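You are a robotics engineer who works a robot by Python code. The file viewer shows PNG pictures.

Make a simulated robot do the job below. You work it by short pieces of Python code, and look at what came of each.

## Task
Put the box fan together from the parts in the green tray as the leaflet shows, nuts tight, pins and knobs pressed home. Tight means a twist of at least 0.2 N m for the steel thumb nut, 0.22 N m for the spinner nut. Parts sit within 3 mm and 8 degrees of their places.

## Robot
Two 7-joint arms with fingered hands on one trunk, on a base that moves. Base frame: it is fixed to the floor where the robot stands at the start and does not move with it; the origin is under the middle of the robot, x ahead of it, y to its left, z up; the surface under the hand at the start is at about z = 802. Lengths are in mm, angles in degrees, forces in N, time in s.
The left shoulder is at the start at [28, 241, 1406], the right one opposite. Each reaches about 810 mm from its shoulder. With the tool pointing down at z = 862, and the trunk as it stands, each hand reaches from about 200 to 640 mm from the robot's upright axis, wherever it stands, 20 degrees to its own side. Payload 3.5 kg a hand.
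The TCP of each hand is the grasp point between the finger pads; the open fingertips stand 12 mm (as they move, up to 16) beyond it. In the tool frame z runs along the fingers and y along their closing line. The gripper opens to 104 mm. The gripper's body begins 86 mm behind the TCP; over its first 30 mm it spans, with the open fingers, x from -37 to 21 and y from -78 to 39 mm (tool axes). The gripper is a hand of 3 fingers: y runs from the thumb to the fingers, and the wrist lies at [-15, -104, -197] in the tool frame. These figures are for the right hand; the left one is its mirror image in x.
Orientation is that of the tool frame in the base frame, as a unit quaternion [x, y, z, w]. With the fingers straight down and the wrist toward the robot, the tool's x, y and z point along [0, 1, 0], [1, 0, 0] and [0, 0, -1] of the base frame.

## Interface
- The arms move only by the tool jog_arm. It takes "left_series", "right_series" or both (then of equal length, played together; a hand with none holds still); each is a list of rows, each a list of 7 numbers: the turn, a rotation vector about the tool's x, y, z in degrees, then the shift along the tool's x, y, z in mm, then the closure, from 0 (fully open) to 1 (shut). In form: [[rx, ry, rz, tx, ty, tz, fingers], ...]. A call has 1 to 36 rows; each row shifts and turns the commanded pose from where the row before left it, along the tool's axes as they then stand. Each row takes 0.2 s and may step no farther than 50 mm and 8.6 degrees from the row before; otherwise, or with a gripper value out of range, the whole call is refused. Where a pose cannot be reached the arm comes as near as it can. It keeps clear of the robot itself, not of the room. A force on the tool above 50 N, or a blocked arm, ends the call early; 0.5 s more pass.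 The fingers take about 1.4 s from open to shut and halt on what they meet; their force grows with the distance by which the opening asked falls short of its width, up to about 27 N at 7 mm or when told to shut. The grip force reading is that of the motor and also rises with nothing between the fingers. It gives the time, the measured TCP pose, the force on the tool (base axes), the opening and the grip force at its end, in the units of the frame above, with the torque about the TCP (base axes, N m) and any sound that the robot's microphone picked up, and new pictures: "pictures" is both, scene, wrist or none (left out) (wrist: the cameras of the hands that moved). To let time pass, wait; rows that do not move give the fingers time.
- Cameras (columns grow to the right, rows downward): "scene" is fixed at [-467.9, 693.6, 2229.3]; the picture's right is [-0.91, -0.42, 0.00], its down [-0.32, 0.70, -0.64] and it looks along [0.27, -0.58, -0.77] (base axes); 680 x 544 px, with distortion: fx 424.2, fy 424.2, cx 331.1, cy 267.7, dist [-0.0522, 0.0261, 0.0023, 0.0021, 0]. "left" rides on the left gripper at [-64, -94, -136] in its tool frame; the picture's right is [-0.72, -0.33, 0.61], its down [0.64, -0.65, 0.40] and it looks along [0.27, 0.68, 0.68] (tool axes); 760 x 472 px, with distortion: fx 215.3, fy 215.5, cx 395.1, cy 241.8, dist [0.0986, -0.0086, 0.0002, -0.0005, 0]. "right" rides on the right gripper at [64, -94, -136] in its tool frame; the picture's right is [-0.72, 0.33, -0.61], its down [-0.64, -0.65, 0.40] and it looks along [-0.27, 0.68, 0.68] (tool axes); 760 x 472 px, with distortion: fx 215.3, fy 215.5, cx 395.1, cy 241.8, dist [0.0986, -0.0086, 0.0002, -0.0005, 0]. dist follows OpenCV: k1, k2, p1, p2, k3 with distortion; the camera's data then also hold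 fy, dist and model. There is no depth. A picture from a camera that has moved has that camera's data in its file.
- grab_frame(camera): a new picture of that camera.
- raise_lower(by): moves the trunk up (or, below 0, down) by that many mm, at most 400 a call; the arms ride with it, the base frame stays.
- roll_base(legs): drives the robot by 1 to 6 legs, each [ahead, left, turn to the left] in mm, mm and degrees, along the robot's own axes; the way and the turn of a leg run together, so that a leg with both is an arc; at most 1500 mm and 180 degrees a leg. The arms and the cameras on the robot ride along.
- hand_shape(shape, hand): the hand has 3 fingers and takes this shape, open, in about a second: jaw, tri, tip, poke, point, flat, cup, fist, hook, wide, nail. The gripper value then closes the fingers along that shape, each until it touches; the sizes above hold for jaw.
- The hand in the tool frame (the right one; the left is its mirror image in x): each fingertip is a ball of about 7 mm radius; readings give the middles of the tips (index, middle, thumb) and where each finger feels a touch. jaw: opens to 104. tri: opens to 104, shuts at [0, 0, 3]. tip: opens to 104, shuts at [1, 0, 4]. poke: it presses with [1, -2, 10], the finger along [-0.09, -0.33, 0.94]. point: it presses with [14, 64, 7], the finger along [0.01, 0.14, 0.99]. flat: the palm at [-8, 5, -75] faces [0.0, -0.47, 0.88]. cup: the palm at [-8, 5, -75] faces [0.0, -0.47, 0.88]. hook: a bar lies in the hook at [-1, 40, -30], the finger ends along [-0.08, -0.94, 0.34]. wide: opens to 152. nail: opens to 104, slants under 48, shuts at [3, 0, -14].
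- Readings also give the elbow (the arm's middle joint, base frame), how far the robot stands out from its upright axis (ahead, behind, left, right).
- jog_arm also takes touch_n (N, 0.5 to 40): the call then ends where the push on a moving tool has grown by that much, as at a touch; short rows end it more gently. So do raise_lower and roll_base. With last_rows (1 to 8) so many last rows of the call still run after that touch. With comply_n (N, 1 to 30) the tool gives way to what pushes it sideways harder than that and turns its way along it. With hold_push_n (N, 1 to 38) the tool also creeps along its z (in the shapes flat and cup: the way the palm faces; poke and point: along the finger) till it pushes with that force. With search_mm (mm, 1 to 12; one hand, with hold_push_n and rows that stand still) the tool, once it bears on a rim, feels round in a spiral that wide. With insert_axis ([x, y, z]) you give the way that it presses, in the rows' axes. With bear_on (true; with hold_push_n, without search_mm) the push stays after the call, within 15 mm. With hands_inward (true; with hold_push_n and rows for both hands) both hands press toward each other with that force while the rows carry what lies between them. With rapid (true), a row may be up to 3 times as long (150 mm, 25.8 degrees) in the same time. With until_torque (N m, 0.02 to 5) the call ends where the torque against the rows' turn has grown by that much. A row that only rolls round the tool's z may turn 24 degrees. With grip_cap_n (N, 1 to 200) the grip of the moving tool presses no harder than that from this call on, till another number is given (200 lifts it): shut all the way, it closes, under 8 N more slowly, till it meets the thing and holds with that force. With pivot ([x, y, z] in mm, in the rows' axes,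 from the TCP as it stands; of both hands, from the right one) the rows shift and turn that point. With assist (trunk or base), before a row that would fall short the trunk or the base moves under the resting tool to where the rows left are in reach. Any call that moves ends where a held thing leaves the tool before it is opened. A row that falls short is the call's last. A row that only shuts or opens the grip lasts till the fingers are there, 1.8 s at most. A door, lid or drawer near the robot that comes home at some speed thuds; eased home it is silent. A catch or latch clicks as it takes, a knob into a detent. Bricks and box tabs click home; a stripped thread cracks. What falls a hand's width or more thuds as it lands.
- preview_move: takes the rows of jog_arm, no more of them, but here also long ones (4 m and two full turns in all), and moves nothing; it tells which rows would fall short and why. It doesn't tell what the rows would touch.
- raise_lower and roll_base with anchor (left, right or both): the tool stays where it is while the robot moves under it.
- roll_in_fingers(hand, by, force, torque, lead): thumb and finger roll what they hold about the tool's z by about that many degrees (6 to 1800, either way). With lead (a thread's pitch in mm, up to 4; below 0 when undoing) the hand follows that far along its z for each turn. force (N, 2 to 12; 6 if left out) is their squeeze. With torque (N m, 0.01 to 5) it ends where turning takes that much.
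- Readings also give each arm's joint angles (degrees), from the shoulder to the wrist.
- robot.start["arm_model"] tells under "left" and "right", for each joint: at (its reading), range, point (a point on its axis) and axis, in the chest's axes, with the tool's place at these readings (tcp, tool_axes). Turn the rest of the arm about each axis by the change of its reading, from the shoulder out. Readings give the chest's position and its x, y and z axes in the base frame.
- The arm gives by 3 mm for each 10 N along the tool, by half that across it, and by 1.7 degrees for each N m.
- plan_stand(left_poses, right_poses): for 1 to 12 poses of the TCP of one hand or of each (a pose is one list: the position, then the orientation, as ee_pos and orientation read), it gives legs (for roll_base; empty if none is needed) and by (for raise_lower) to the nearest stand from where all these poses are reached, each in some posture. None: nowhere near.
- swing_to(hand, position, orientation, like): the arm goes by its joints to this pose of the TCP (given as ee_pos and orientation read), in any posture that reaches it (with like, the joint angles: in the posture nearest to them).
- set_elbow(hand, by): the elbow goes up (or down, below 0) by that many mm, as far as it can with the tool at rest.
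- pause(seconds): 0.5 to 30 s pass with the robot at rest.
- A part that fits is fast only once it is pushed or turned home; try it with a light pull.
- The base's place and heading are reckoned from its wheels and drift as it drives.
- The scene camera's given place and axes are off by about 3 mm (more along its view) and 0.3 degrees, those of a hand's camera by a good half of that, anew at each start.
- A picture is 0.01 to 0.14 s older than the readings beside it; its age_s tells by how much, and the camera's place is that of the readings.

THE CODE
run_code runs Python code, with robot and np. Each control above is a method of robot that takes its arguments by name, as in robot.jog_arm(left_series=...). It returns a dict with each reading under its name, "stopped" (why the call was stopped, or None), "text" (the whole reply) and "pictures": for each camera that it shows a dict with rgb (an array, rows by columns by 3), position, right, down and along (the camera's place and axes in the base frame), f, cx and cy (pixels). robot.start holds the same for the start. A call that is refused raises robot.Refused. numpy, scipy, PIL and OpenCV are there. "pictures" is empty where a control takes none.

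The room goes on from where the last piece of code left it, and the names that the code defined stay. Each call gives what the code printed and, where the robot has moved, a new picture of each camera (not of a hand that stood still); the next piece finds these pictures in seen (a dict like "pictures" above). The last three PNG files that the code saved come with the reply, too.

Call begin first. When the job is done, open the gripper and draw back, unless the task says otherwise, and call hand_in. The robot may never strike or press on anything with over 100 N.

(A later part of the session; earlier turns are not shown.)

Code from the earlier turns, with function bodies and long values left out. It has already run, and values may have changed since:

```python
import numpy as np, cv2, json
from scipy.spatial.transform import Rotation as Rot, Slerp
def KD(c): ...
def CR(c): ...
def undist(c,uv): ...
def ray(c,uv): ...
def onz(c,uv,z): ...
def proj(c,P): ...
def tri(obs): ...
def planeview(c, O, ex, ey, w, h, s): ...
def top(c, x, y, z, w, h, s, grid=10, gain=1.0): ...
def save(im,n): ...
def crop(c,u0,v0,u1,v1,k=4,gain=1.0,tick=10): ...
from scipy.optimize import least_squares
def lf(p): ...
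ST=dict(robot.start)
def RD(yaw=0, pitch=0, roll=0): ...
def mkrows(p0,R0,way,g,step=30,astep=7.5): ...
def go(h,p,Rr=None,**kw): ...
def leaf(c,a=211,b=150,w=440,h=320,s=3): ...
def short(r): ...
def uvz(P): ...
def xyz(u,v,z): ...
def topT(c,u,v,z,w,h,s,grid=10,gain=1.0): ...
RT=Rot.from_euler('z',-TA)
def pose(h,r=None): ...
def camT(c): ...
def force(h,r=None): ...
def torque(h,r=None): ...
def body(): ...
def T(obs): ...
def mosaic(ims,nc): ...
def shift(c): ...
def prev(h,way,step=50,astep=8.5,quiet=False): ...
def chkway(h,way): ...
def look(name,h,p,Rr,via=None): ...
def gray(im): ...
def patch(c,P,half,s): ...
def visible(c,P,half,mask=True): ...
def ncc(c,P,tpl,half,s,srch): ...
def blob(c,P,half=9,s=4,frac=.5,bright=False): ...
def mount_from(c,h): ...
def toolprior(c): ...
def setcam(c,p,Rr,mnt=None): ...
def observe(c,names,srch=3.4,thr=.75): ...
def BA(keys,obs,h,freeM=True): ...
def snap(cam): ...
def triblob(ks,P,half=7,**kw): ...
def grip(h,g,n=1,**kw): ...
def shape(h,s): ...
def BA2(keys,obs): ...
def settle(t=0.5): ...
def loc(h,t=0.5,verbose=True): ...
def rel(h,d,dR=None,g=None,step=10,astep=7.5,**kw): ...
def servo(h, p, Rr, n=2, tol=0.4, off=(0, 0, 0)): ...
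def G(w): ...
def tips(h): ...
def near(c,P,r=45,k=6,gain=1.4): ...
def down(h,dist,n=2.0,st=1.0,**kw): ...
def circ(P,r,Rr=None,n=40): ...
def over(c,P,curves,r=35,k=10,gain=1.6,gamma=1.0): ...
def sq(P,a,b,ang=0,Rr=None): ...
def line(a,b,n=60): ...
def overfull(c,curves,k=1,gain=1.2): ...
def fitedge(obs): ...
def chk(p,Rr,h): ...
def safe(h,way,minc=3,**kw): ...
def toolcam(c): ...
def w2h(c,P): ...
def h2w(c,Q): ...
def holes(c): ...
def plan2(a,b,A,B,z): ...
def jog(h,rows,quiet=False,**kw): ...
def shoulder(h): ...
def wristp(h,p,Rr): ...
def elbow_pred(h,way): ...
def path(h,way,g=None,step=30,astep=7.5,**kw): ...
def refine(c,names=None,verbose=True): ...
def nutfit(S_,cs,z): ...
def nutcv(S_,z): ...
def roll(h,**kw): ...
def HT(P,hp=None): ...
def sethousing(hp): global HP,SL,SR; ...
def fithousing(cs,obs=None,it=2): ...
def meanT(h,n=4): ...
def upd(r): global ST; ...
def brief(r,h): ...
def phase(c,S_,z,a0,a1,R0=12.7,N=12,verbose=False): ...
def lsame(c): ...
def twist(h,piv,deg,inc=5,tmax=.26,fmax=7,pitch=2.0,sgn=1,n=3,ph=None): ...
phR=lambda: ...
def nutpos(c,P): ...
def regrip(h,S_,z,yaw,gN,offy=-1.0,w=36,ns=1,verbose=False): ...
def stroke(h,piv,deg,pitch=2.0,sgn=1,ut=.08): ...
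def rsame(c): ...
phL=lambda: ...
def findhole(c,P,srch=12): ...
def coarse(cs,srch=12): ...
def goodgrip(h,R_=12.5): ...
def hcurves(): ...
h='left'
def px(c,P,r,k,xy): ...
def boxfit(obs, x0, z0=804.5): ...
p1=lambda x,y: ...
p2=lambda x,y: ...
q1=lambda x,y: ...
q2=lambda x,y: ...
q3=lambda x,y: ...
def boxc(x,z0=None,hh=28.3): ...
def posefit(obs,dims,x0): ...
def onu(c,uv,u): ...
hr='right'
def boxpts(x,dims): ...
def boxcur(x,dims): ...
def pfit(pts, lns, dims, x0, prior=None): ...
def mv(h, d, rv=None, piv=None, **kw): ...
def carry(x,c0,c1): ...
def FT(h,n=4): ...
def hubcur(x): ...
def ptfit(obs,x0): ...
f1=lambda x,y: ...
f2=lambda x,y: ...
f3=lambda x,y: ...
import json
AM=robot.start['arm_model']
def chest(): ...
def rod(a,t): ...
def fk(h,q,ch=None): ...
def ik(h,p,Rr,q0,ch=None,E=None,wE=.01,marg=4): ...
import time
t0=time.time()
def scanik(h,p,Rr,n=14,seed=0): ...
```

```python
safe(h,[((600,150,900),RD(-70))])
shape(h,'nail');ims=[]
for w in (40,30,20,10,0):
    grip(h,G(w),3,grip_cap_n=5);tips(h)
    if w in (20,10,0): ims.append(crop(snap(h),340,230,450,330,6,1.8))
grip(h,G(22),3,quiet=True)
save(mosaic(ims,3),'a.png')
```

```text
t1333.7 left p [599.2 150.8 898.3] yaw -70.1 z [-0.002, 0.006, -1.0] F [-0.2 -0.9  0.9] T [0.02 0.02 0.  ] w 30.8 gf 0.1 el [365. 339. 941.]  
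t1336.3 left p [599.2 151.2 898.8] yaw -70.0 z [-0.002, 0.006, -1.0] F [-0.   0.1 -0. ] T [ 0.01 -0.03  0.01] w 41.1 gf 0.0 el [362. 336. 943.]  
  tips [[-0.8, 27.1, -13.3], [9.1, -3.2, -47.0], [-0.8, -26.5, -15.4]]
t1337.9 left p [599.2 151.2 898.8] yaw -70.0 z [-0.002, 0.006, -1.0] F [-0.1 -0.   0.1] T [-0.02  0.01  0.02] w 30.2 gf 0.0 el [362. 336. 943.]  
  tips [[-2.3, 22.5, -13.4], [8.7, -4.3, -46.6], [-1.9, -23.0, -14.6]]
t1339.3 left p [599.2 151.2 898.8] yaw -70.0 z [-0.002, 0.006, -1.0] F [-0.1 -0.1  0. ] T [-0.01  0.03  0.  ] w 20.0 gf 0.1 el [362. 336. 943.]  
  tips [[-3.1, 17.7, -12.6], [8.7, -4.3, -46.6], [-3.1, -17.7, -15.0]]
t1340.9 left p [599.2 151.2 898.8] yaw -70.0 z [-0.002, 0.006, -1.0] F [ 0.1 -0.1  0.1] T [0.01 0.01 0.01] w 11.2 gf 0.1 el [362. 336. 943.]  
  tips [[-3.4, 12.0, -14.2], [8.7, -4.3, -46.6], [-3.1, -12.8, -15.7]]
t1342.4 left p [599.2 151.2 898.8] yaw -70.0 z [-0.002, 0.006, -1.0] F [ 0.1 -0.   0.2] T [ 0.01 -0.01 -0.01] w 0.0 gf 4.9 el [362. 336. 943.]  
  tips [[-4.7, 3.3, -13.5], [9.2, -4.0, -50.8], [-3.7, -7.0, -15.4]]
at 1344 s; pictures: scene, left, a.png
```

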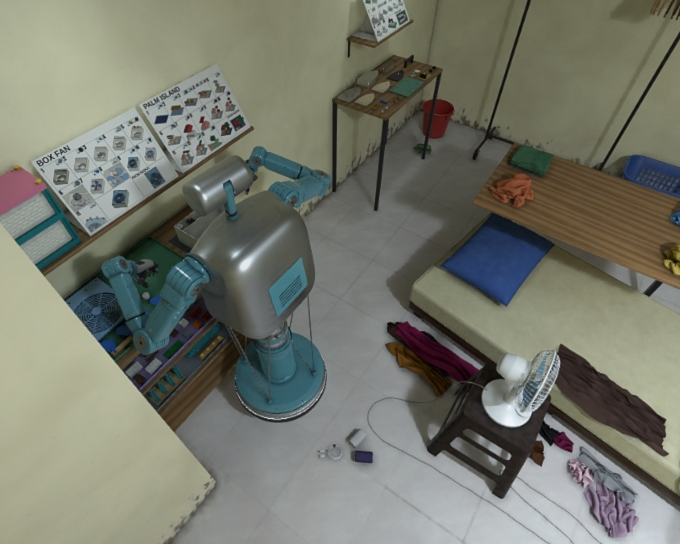

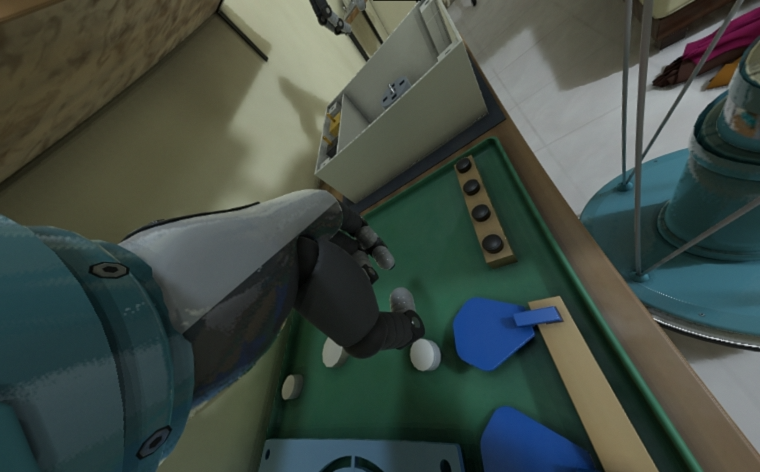

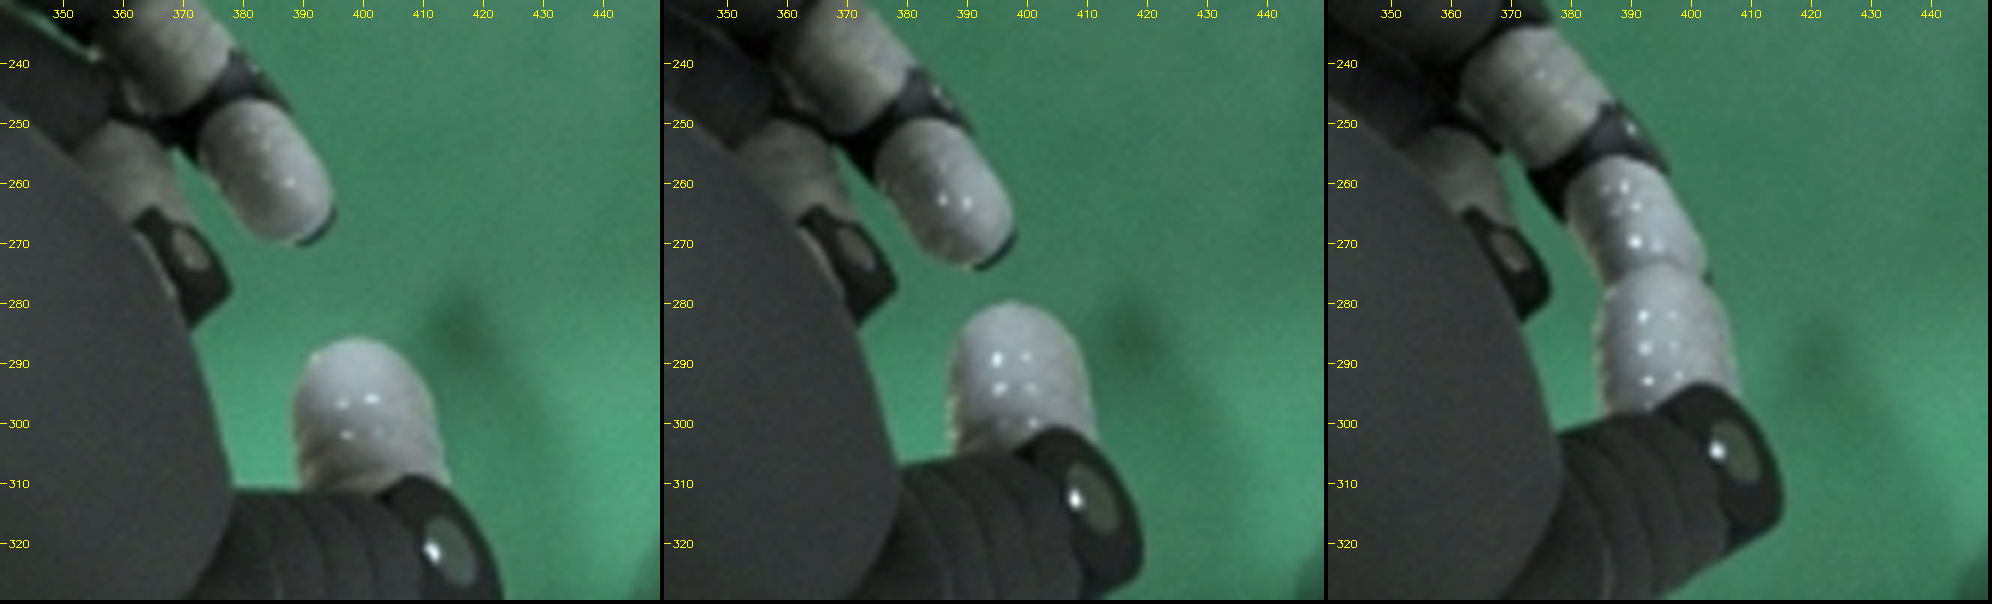

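```python
RB=RD(-90)
safe(h,[((560,170,880),RB),((528,176.3,850),RB)],step=15)
safe(h,[((528,176.3,826),RB)],step=3,touch_n=2)
c=loc(h)
def bladecur(x):
    # x: peg top centre (at bar underside), rotvec; blade along +x
    Rb=Rot.from_rotvec(np.radians(x[3:]));P=np.array(x[:3]);T=lambda Q:P+Rb.apply(np.array(Q,float))
    def poly(Q): return T(np.concatenate([np.linspace(Q[i],Q[i+1],6) for i in range(len(Q)-1)]))
    bar=poly([(-4.7,4.7,5),(24.2,4.7,5),(24.2,-4.7,5),(-4.7,-4.7,5),(-4.7,4.7,5)])
    pl=poly([(15.4,11.3,-.1),(54.6,32.5,6.5),(77,18,2.5),(77,-16,-9),(56,-31.3,-15.4),(15.3,-11.2,-9),(15.4,11.3,-.1)])
    return [bar,pl]
xb=np.array([518.5,176.3,821.5,0,0,0])
save(over(c,[540,176,825],bladecur(xb),70,7,1.7),'a.png')
```

```text
t1347.1 left p [528.3 175.  850. ] yaw -89.8 z [0.002, -0.004, -1.0] F [ 0.1  0.6 -0.3] T [-0.05  0.    0.01] w 21.7 gf 0.1 el [295. 379. 954.]  
t1349.2 left p [529.7 175.8 824.8] yaw -90.4 z [-0.002, -0.004, -1.0] F [-0.3 -0.5  0.2] T [-0.02  0.01  0.01] w 21.7 gf 0.0 el [289. 372. 953.]  
  refine n=1 med 0.51 corr [ 0.87  0.07 -0.11  0.02 -0.03 -0.34] tool [529.89 176.7  825.11]
at 1350 s; pictures: scene, left, a.png
```

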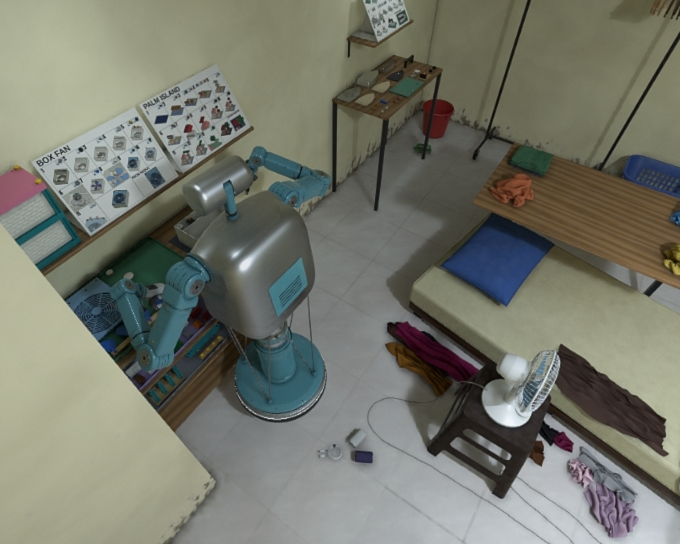

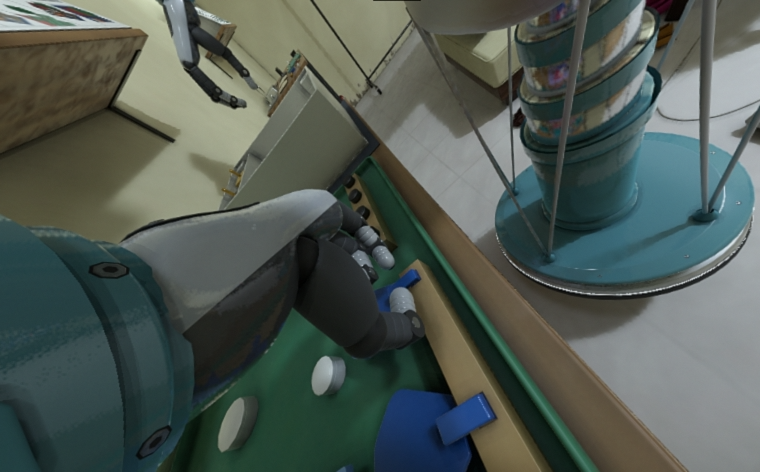

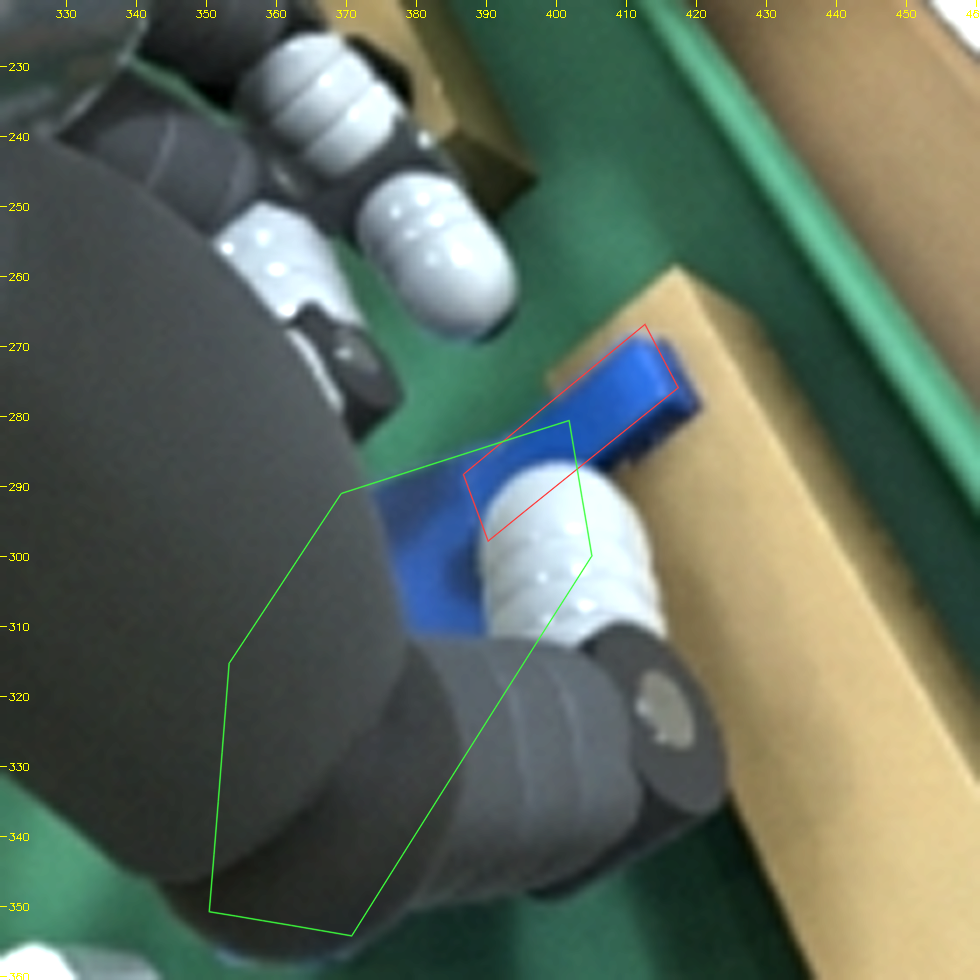

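```python
rel(h,[-2.3,.8,0],quiet=True)
down(h,16,1.5,1.0);FT(h,2);tips(h)
c=snap(h)
save(over(c,[525,176,828],[],45,10,1.7),'a.png')
```

```text
t1353.3 left p [527.  177.7 816. ] yaw -90.4 z [-0.002, -0.004, -1.0] F [-0.1  0.2 -0.5] T [-0.    0.02  0.  ] w 21.7 gf 0.1 el [284. 374. 951.] touch [None, None, [-1.9, -19.0, -7.1]] STOP:stopped in row 13 (left hand): the force on the tool changed by as much as was asked; the commanded pose now l
F [0.18 0.18 0.32] T [ 0.01 -0.03 -0.01] p [527.1 177.7 816. ] None
  tips [[-1.6, 17.5, -13.7], [9.3, -4.4, -47.6], [-2.4, -19.2, -16.4]]
at 1354 s; pictures: scene, left, a.png
```

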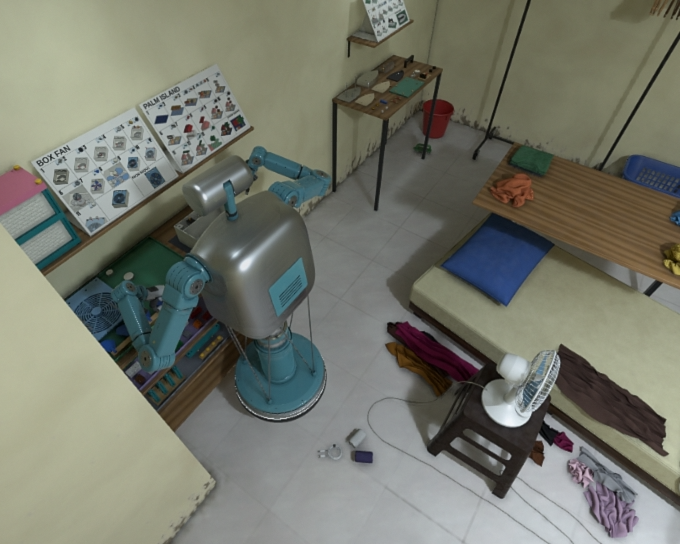

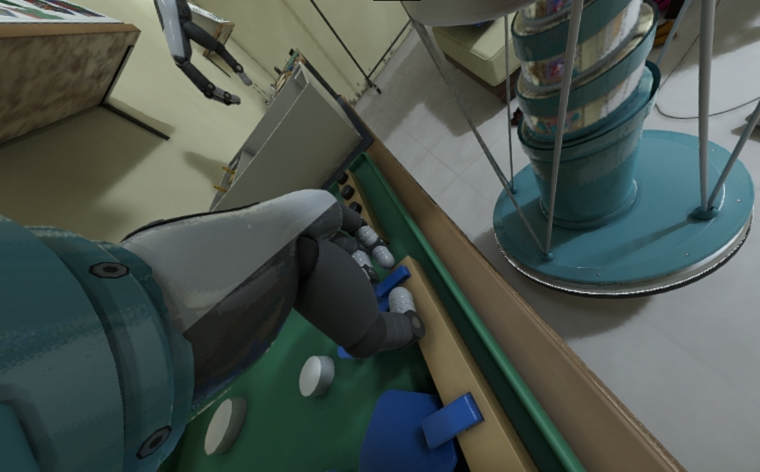

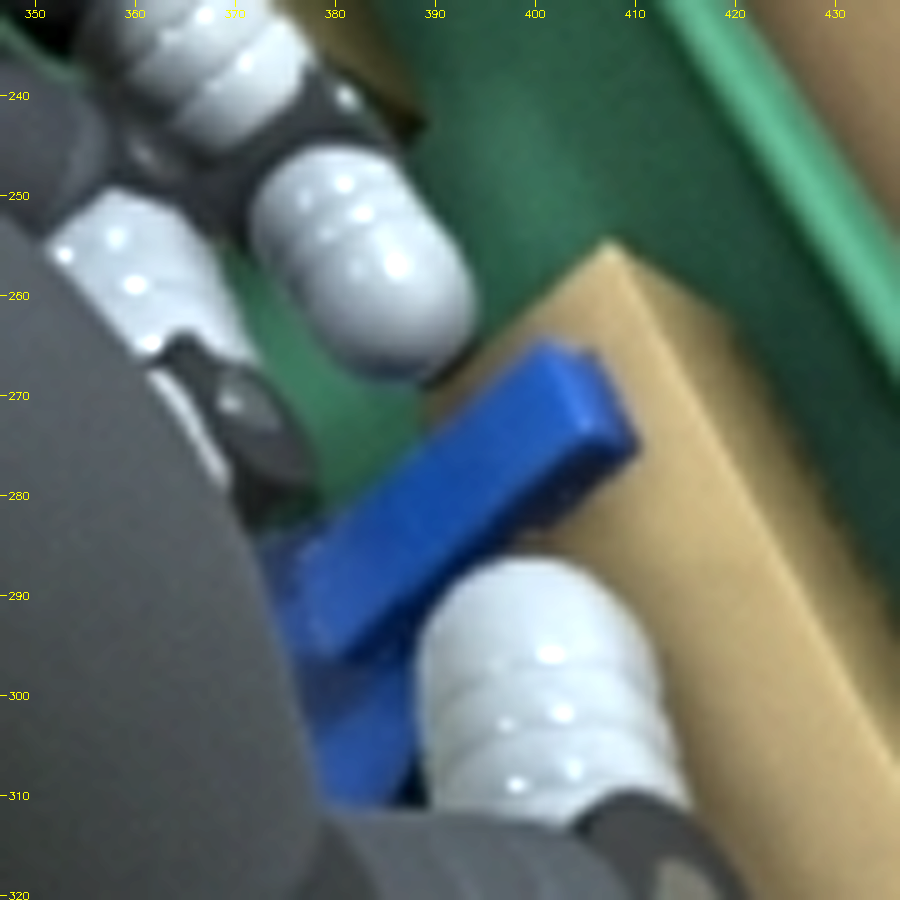

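```python
rel(h,[0,0,.7],quiet=True)
grip(h,G(15),2,grip_cap_n=5);tips(h)
down(h,3,1.5,.5)
r=grip(h,1.0,4,grip_cap_n=5,hold_push_n=2.5);tips(h)
c=snap(h)
save(over(c,[525,176,828],[],45,10,1.7),'a.png')
```

```text
t1356.1 left p [525.6 176.8 815.7] yaw -90.4 z [-0.002, -0.004, -1.0] F [-0.2 -0.1  0.1] T [ 0.01 -0.03  0.  ] w 15.6 gf 0.1 el [284. 374. 951.]  
  tips [[-3.0, 16.3, -12.7], [9.3, -4.4, -47.6], [-1.9, -15.4, -14.6]]
t1357.4 left p [527.3 177.4 816.1] yaw -90.4 z [-0.002, -0.004, -1.0] F [-0.2 -0.2  0.4] T [0.01 0.   0.02] w 14.8 gf 0.1 el [284. 374. 951.] touch [[-5.9, 10.2, -6.7], None, None] STOP:stopped in row 4 (left hand): the force on the tool changed by as much as was asked; the commanded pose now li
t1359.5 left p [527.2 176.5 815.3] yaw -90.3 z [0.003, -0.008, -1.0] F [ 0.3 -3.6  2.8] T [ 0.03 -0.    0.05] w 7.1 gf 4.7 el [286. 373. 951.] touch [[-3.0, 7.6, -9.1], None, [-2.5, -5.2, -11.9]] 
  tips [[-3.7, 9.8, -14.3], [8.1, -3.4, -56.9], [-2.3, -11.2, -16.1]]
at 1360 s; pictures: scene, left, a.png
```

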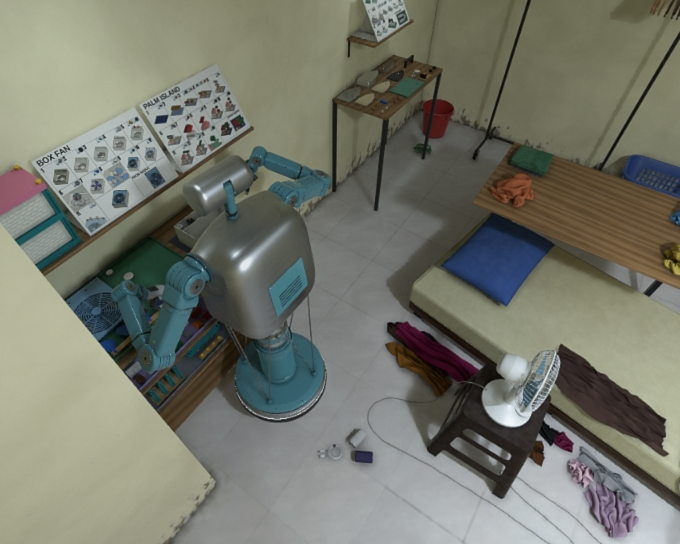

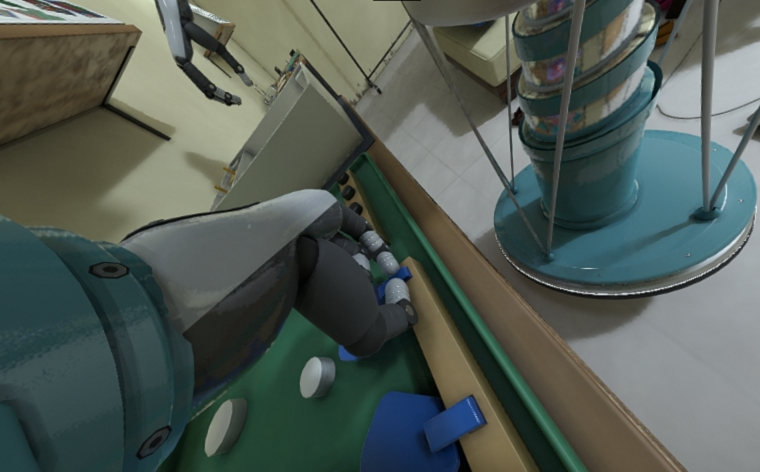

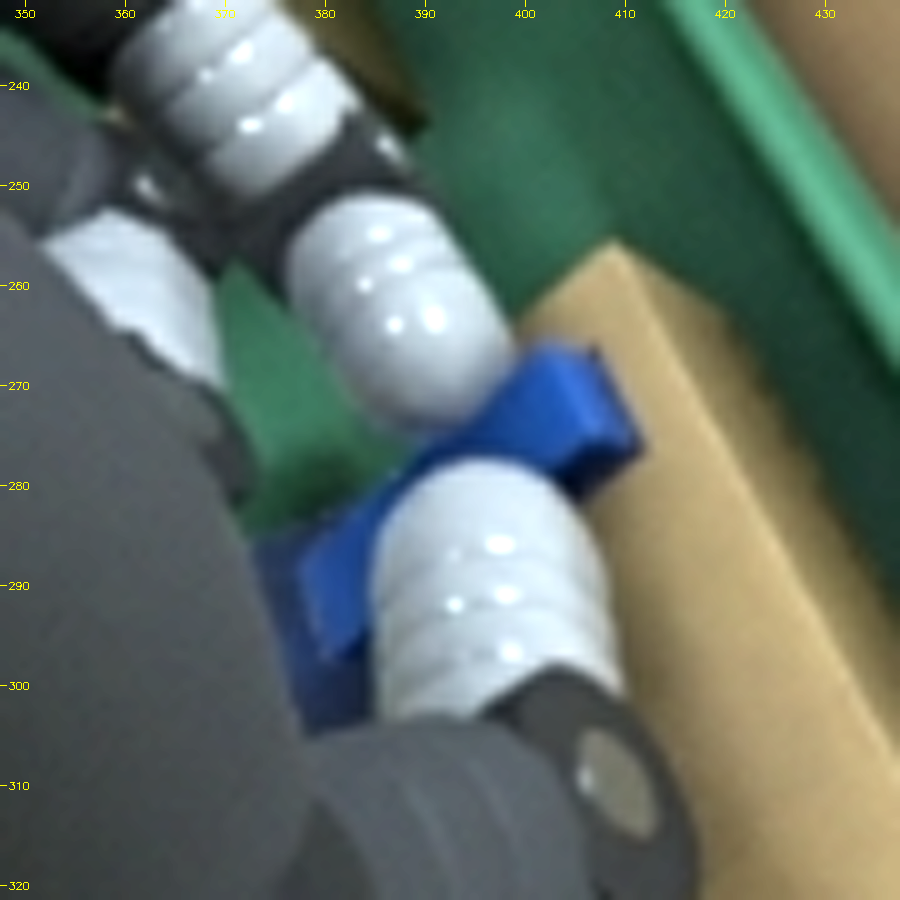

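```python
rel(h,[0,-.4,1.2],quiet=True);FT(h,2)
rel(h,[0,0,4],step=1);FT(h,2);tips(h)
c=snap(h);cr=snap(hr)
save(mosaic([over(c,[535,176,828],[],55,8,1.7)],1),'a.png')
```

```text
F [ 0.29 -1.46  0.8 ] T [ 0.02 -0.01  0.02] p [527.2 176.2 815.5] [[-2.2, 4.7, -8.4], None, [-1.4, -6.7, -10.7]]
t1362.1 left p [528.3 175.6 819.8] yaw -90.3 z [0.002, -0.004, -1.0] F [ 1.  -1.5  0.1] T [-0.01  0.03  0.02] w 4.9 gf 4.7 el [286. 375. 950.] touch [[1.3, 4.1, -6.9], None, [1.0, -6.0, -7.9]] 
F [ 0.51 -2.48 -0.8 ] T [-0.    0.02 -0.01] p [528.2 175.6 819.9] [[0.7, 4.2, -6.9], None, [1.2, -6.2, -8.1]]
  tips [[-3.4, 8.6, -12.9], [8.3, -3.2, -56.6], [-2.9, -11.3, -15.4]]
at 1363 s; pictures: scene, left, a.png
```

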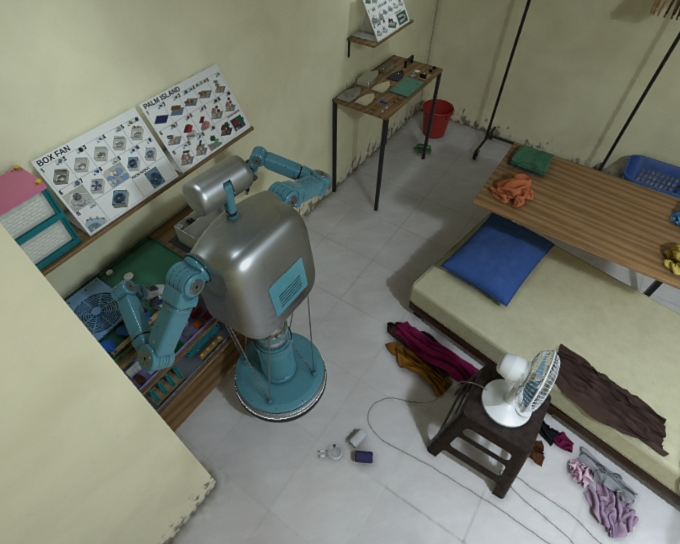

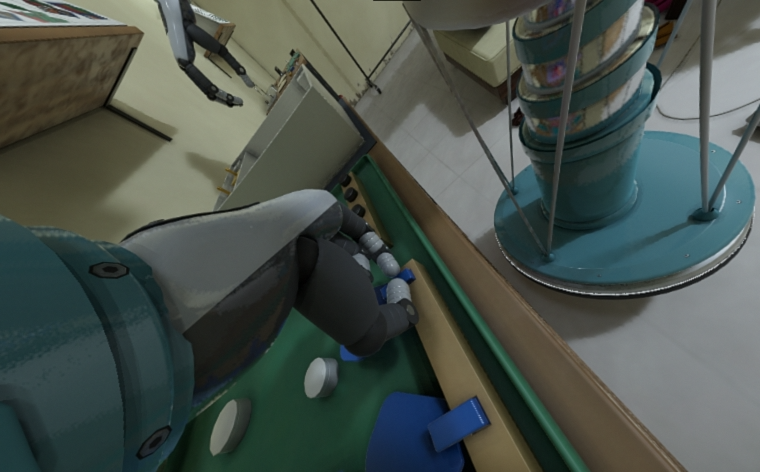

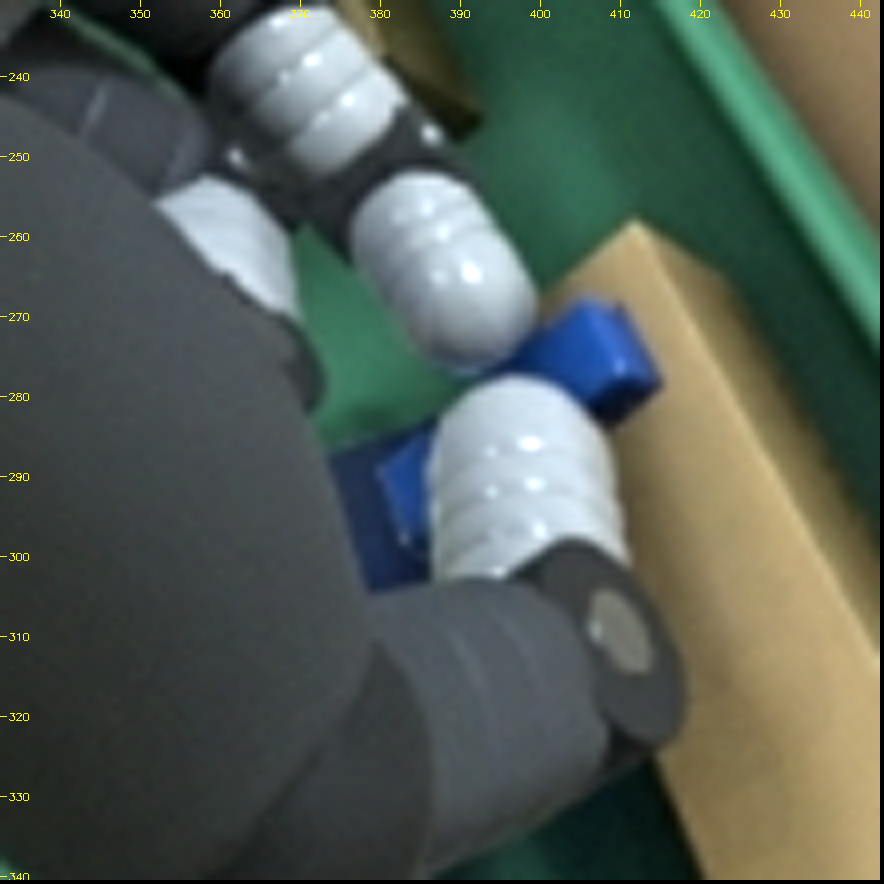

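```python
def nullF(h,n=4,tol=.5,k=.22,axes=(0,1),verbose=True):
    for i in range(n):
        r=upd(robot.pause(seconds=.6));F=RT.apply(r[h+'_mean force'])
        d=np.zeros(3)
        for a in axes:
            if abs(F[a])>tol: d[a]=np.clip(F[a]*k,-.8,.8)
        if verbose: print('   F',np.round(F,2),'p',np.round(pose(h)[0],1))
        if not d.any(): break
        rel(h,d,quiet=True)
    return F
grip(h,G(16),2)
rel(h,[-1,-.3,0],quiet=True)
down(h,7,1.5,.6)
rel(h,[0,0,.4],quiet=True)
grip(h,1.0,4,grip_cap_n=5);tips(h)
nullF(h)
grip(h,1.0,2,grip_cap_n=9);tips(h)
nullF(h)
for i in range(3):
    rel(h,[0,0,1],quiet=True);FT(h,1)
c=snap(h)
save(mosaic([over(c,[535,176,828],[],55,8,1.7)],1),'a.png')
```

```text
t1364.5 left p [527.4 176.5 820.5] yaw -90.3 z [0.0, -0.004, -1.0] F [ 0.4 -0.7 -0.2] T [-0.01 -0.   -0.03] w 16.4 gf 0.1 el [286. 375. 950.]  
t1367.5 left p [526.6 175.5 816.2] yaw -90.3 z [0.0, -0.004, -1.0] F [-0.1 -0.1  1. ] T [-0.01  0.01  0.02] w 16.1 gf 0.1 el [286. 373. 952.] touch [[-7.5, 10.6, -6.0], None, None] STOP:stopped in row 10 (left hand): the force on the tool changed by as much as was asked; the commanded pose now l
t1370.0 left p [525.2 175.4 816.3] yaw -90.3 z [0.0, -0.002, -1.0] F [ 0.2 -1.3  1.1] T [0.   0.   0.01] w 6.2 gf 5.5 el [283. 373. 948.] touch [[-0.7, 3.9, -9.3], None, [-2.5, -5.9, -11.1]] 
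  tips [[-4.4, 9.5, -14.3], [9.1, -2.7, -56.8], [-2.8, -12.0, -16.2]]
   F [ 0.71 -2.2   1.04] p [525.2 175.4 816.3]
   F [ 0.29 -1.98  1.38] p [525.2 175.4 816.3]
   F [-0.44  0.24  0.51] p [526.4 176.3 816.5]
t1373.2 left p [526.4 176.2 816.5] yaw -90.3 z [0.0, -0.004, -1.0] F [-0.7  0.1  0.6] T [ 0.03  0.01 -0.04] w 5.9 gf 8.8 el [286. 377. 948.] touch [[0.1, 3.1, -8.8], None, [-0.1, -7.3, -9.1]] 
  tips [[-2.6, 8.9, -13.4], [9.6, -1.5, -58.2], [-3.0, -11.5, -14.8]]
   F [-0.87 -0.05  0.06] p [526.4 176.2 816.5]
   F [0.07 0.43 2.19] p [526.3 176.1 816.3]
F [-0.28  0.15  0.19] T [0.06 0.01 0.  ] p [526.3 176.2 816.4] [[0.1, 2.6, -9.4], None, [0.7, -7.2, -8.8]]
F [-0.24  0.15 -0.57] T [0.01 0.01 0.01] p [525.8 175.4 816.4] [[0.7, 3.3, -8.8], None, [-0.4, -6.3, -9.7]]
F [-0.19  0.36 -0.22] T [0.01 0.02 0.01] p [525.4 175.1 817.5] [[-0.1, 3.2, -9.3], None, [0.6, -6.5, -9.0]]
at 1378 s; pictures: scene, a.png
```

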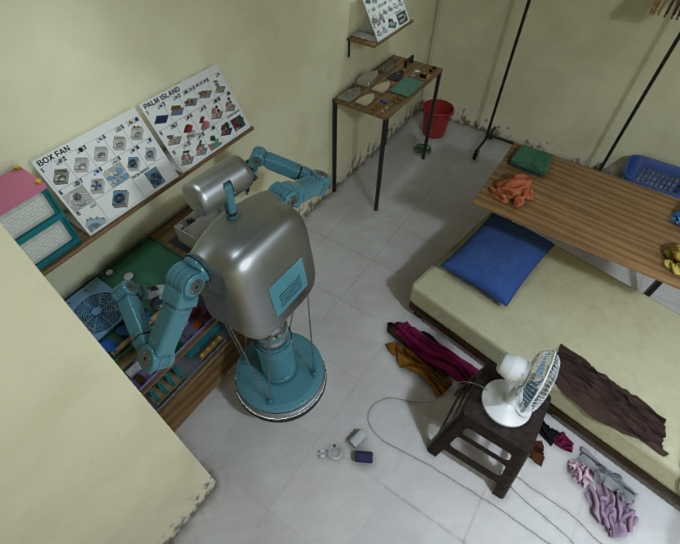

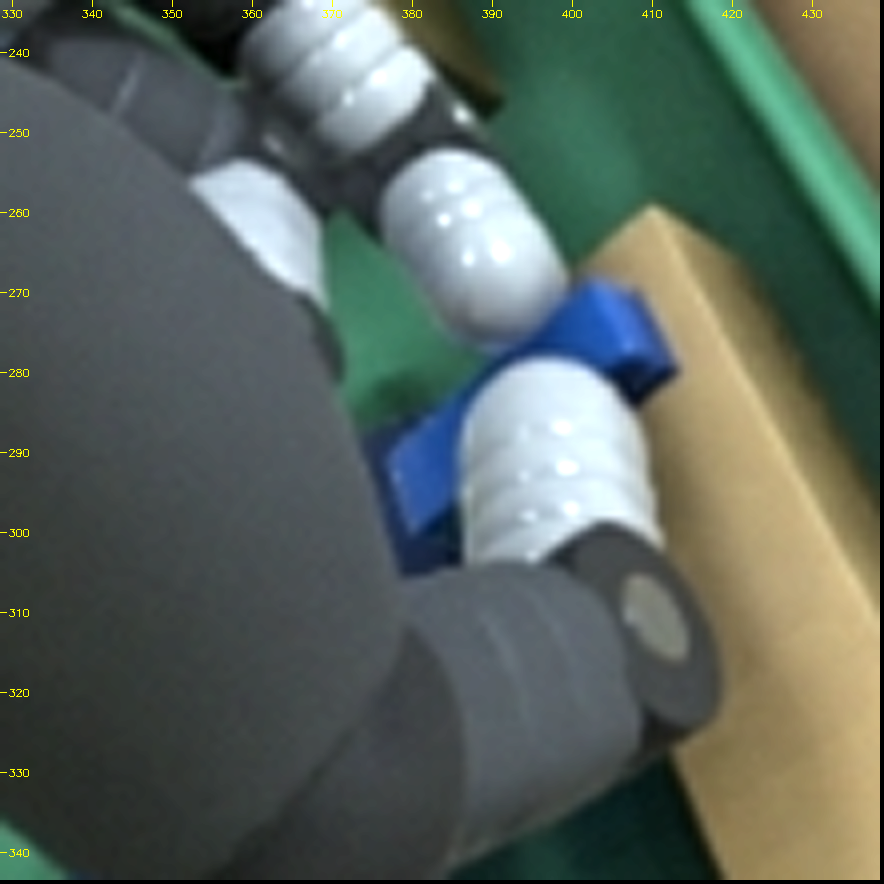

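```python
ims=[]
for i in range(3):
    rel(h,[0,0,2],step=1,quiet=True);F,T=FT(h,1)
    c=snap(h);ims.append(crop(c,345,240,435,330,6,1.7))
    if np.linalg.norm(F)>1.5: break
save(mosaic(ims,3),'a.png')
```

```text
F [ 0.2   0.01 -0.12] T [-0.02  0.01 -0.02] p [526.2 175.9 822.3] [[-0.1, 3.1, -8.7], None, [0.7, -6.9, -8.8]]
F [0.17 0.44 0.17] T [ 0.04  0.01 -0.01] p [525.6 175.5 822.6] [[-0.5, 3.1, -9.0], None, [-0.2, -6.8, -8.8]]
F [ 0.12  0.53 -0.06] T [ 0.   -0.01  0.02] p [525.4 175.7 824.9] [[0.1, 3.0, -8.7], None, [0.4, -7.2, -8.6]]
at 1381 s; pictures: scene, left, a.png
```

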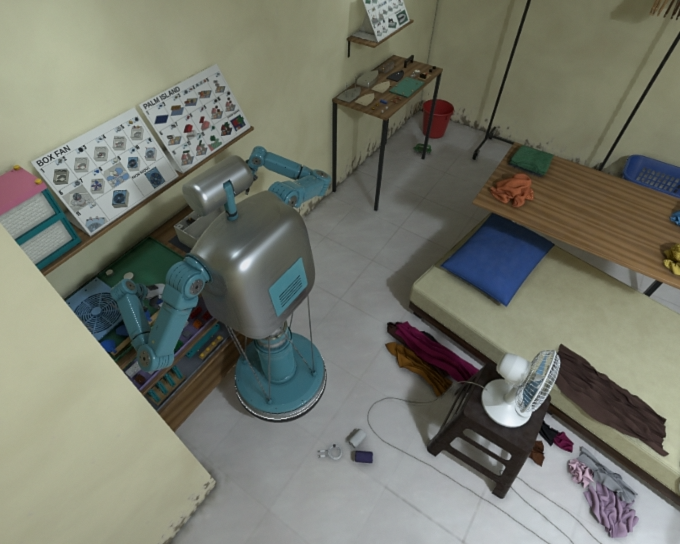

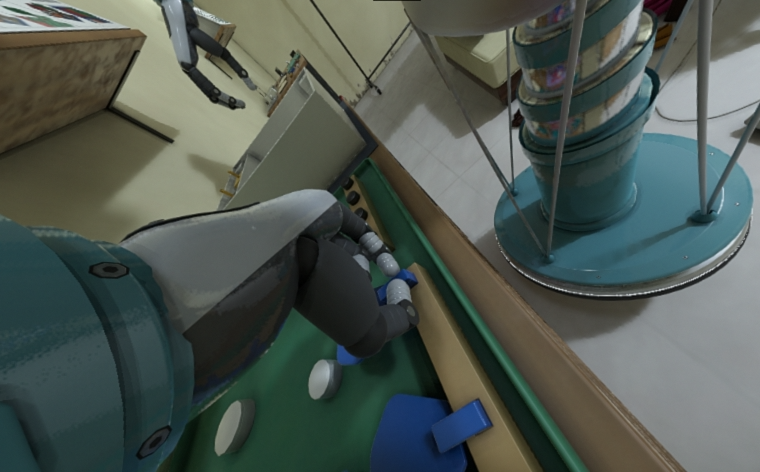

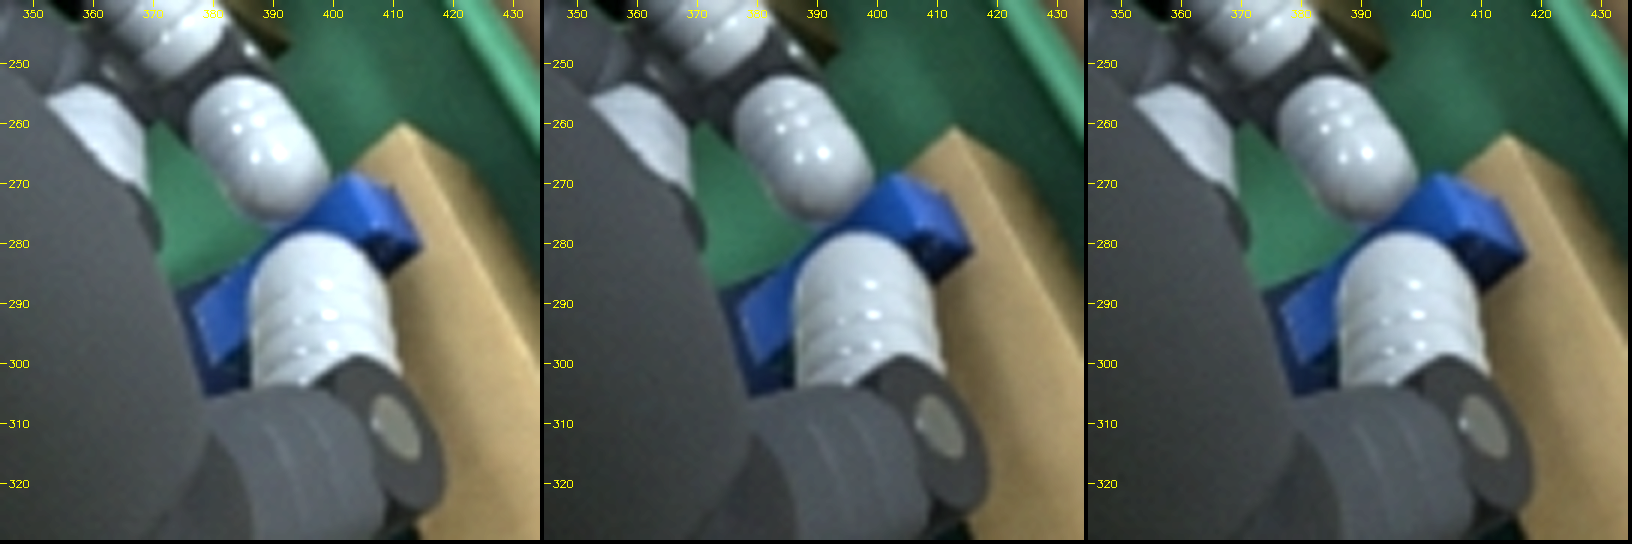

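```python
ims=[]
for i in range(3):
    rel(h,[0,0,3.5],step=1.2,quiet=True);F,T=FT(h,1)
    c=snap(h);ims.append(crop(c,345,240,435,330,6,1.7))
    if np.linalg.norm(F)>1.5: break
settle(4);c=snap(h);ims.append(crop(c,345,240,435,330,6,1.7));brief(ST,h)
save(mosaic(ims,2),'a.png')
```

```text
F [ 0.13  0.2  -0.05] T [0.03 0.01 0.01] p [525.  175.5 827.8] [[0.1, 2.5, -10.0], None, [-0.3, -7.0, -8.5]]
F [ 0.18  0.42 -0.55] T [-0.01 -0.    0.01] p [524.9 176.8 831.2] [[0.7, 2.5, -8.9], None, [0.7, -7.3, -9.3]]
F [ 0.31 -0.03 -0.44] T [ 0.   -0.02  0.01] p [526.8 176.2 834.7] [[-0.4, 3.5, -8.9], None, [-0.5, -6.6, -8.5]]
t1389.1 left p [526.8 176.2 834.6] yaw -90.3 z [0.0, -0.004, -1.0] F [-0.1 -0.1 -0.2] T [0.03 0.01 0.03] w 6.0 gf 9.0 el [294. 376. 956.] touch [[-0.1, 2.7, -7.6], None, [-1.5, -7.0, -10.4]]
at 1389 s; pictures: scene, left, a.png
```

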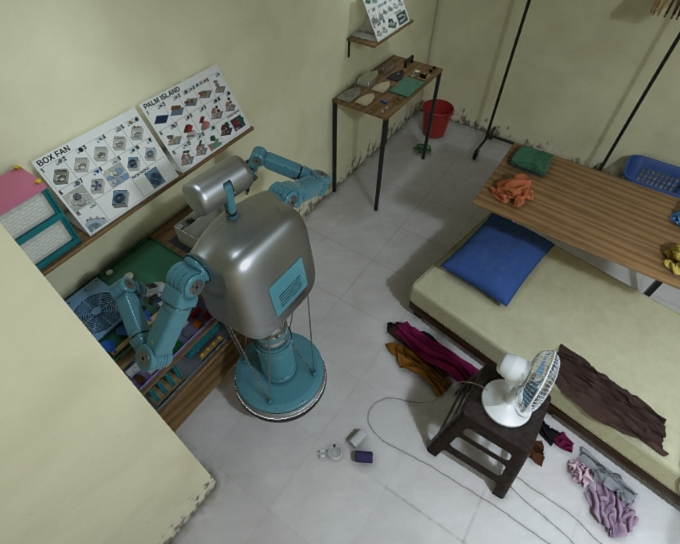

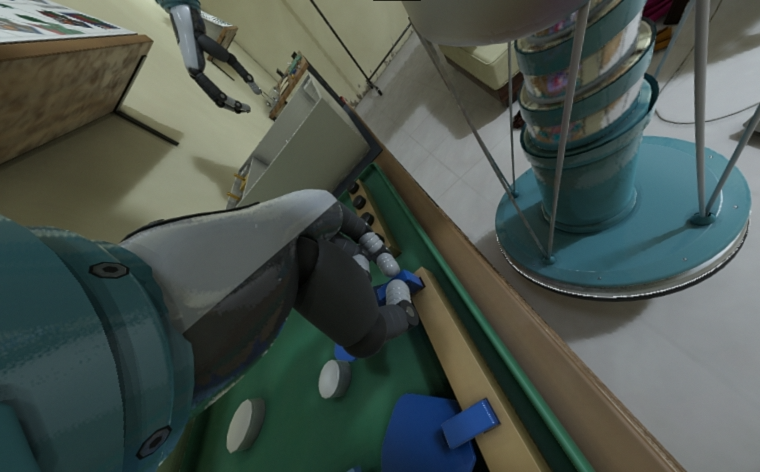

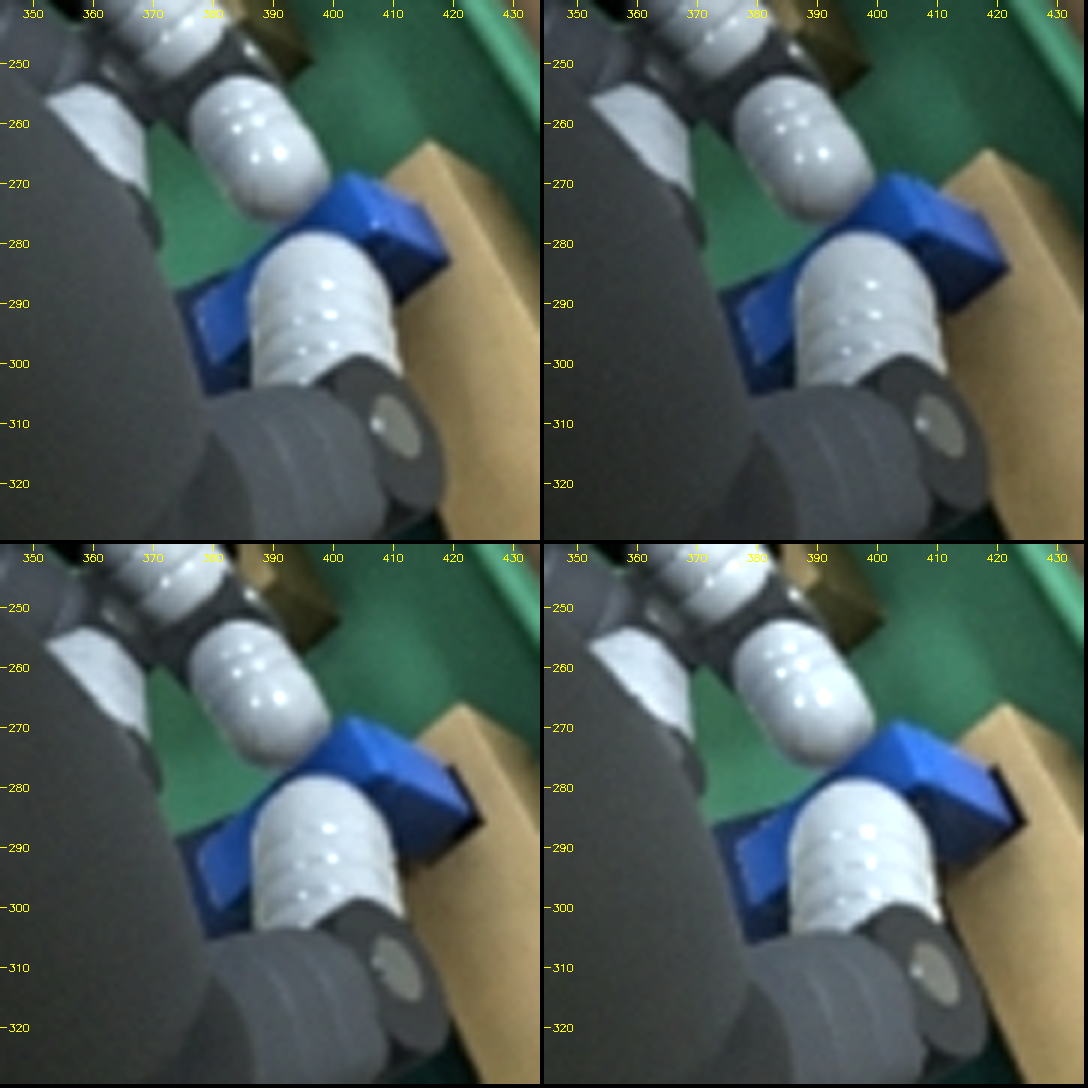

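```python
rel(h,[0,0,7],step=1.5,quiet=True);ca=snap(h)
settle(5);c=snap(h);brief(ST,h)
save(mosaic([crop(ca,330,240,440,370,7,1.7),crop(c,330,240,440,370,7,1.7)],2),'a.png')
```

```text
t1395.4 left p [527.  174.9 843.4] yaw -90.3 z [0.0, -0.004, -1.0] F [ 0.  -0.1 -0.2] T [0.01 0.02 0.  ] w 5.0 gf 8.4 el [293. 380. 956.] touch [[0.7, 1.8, -7.5], None, [0.8, -5.8, -9.1]]
at 1395 s; pictures: scene, left, a.png
```

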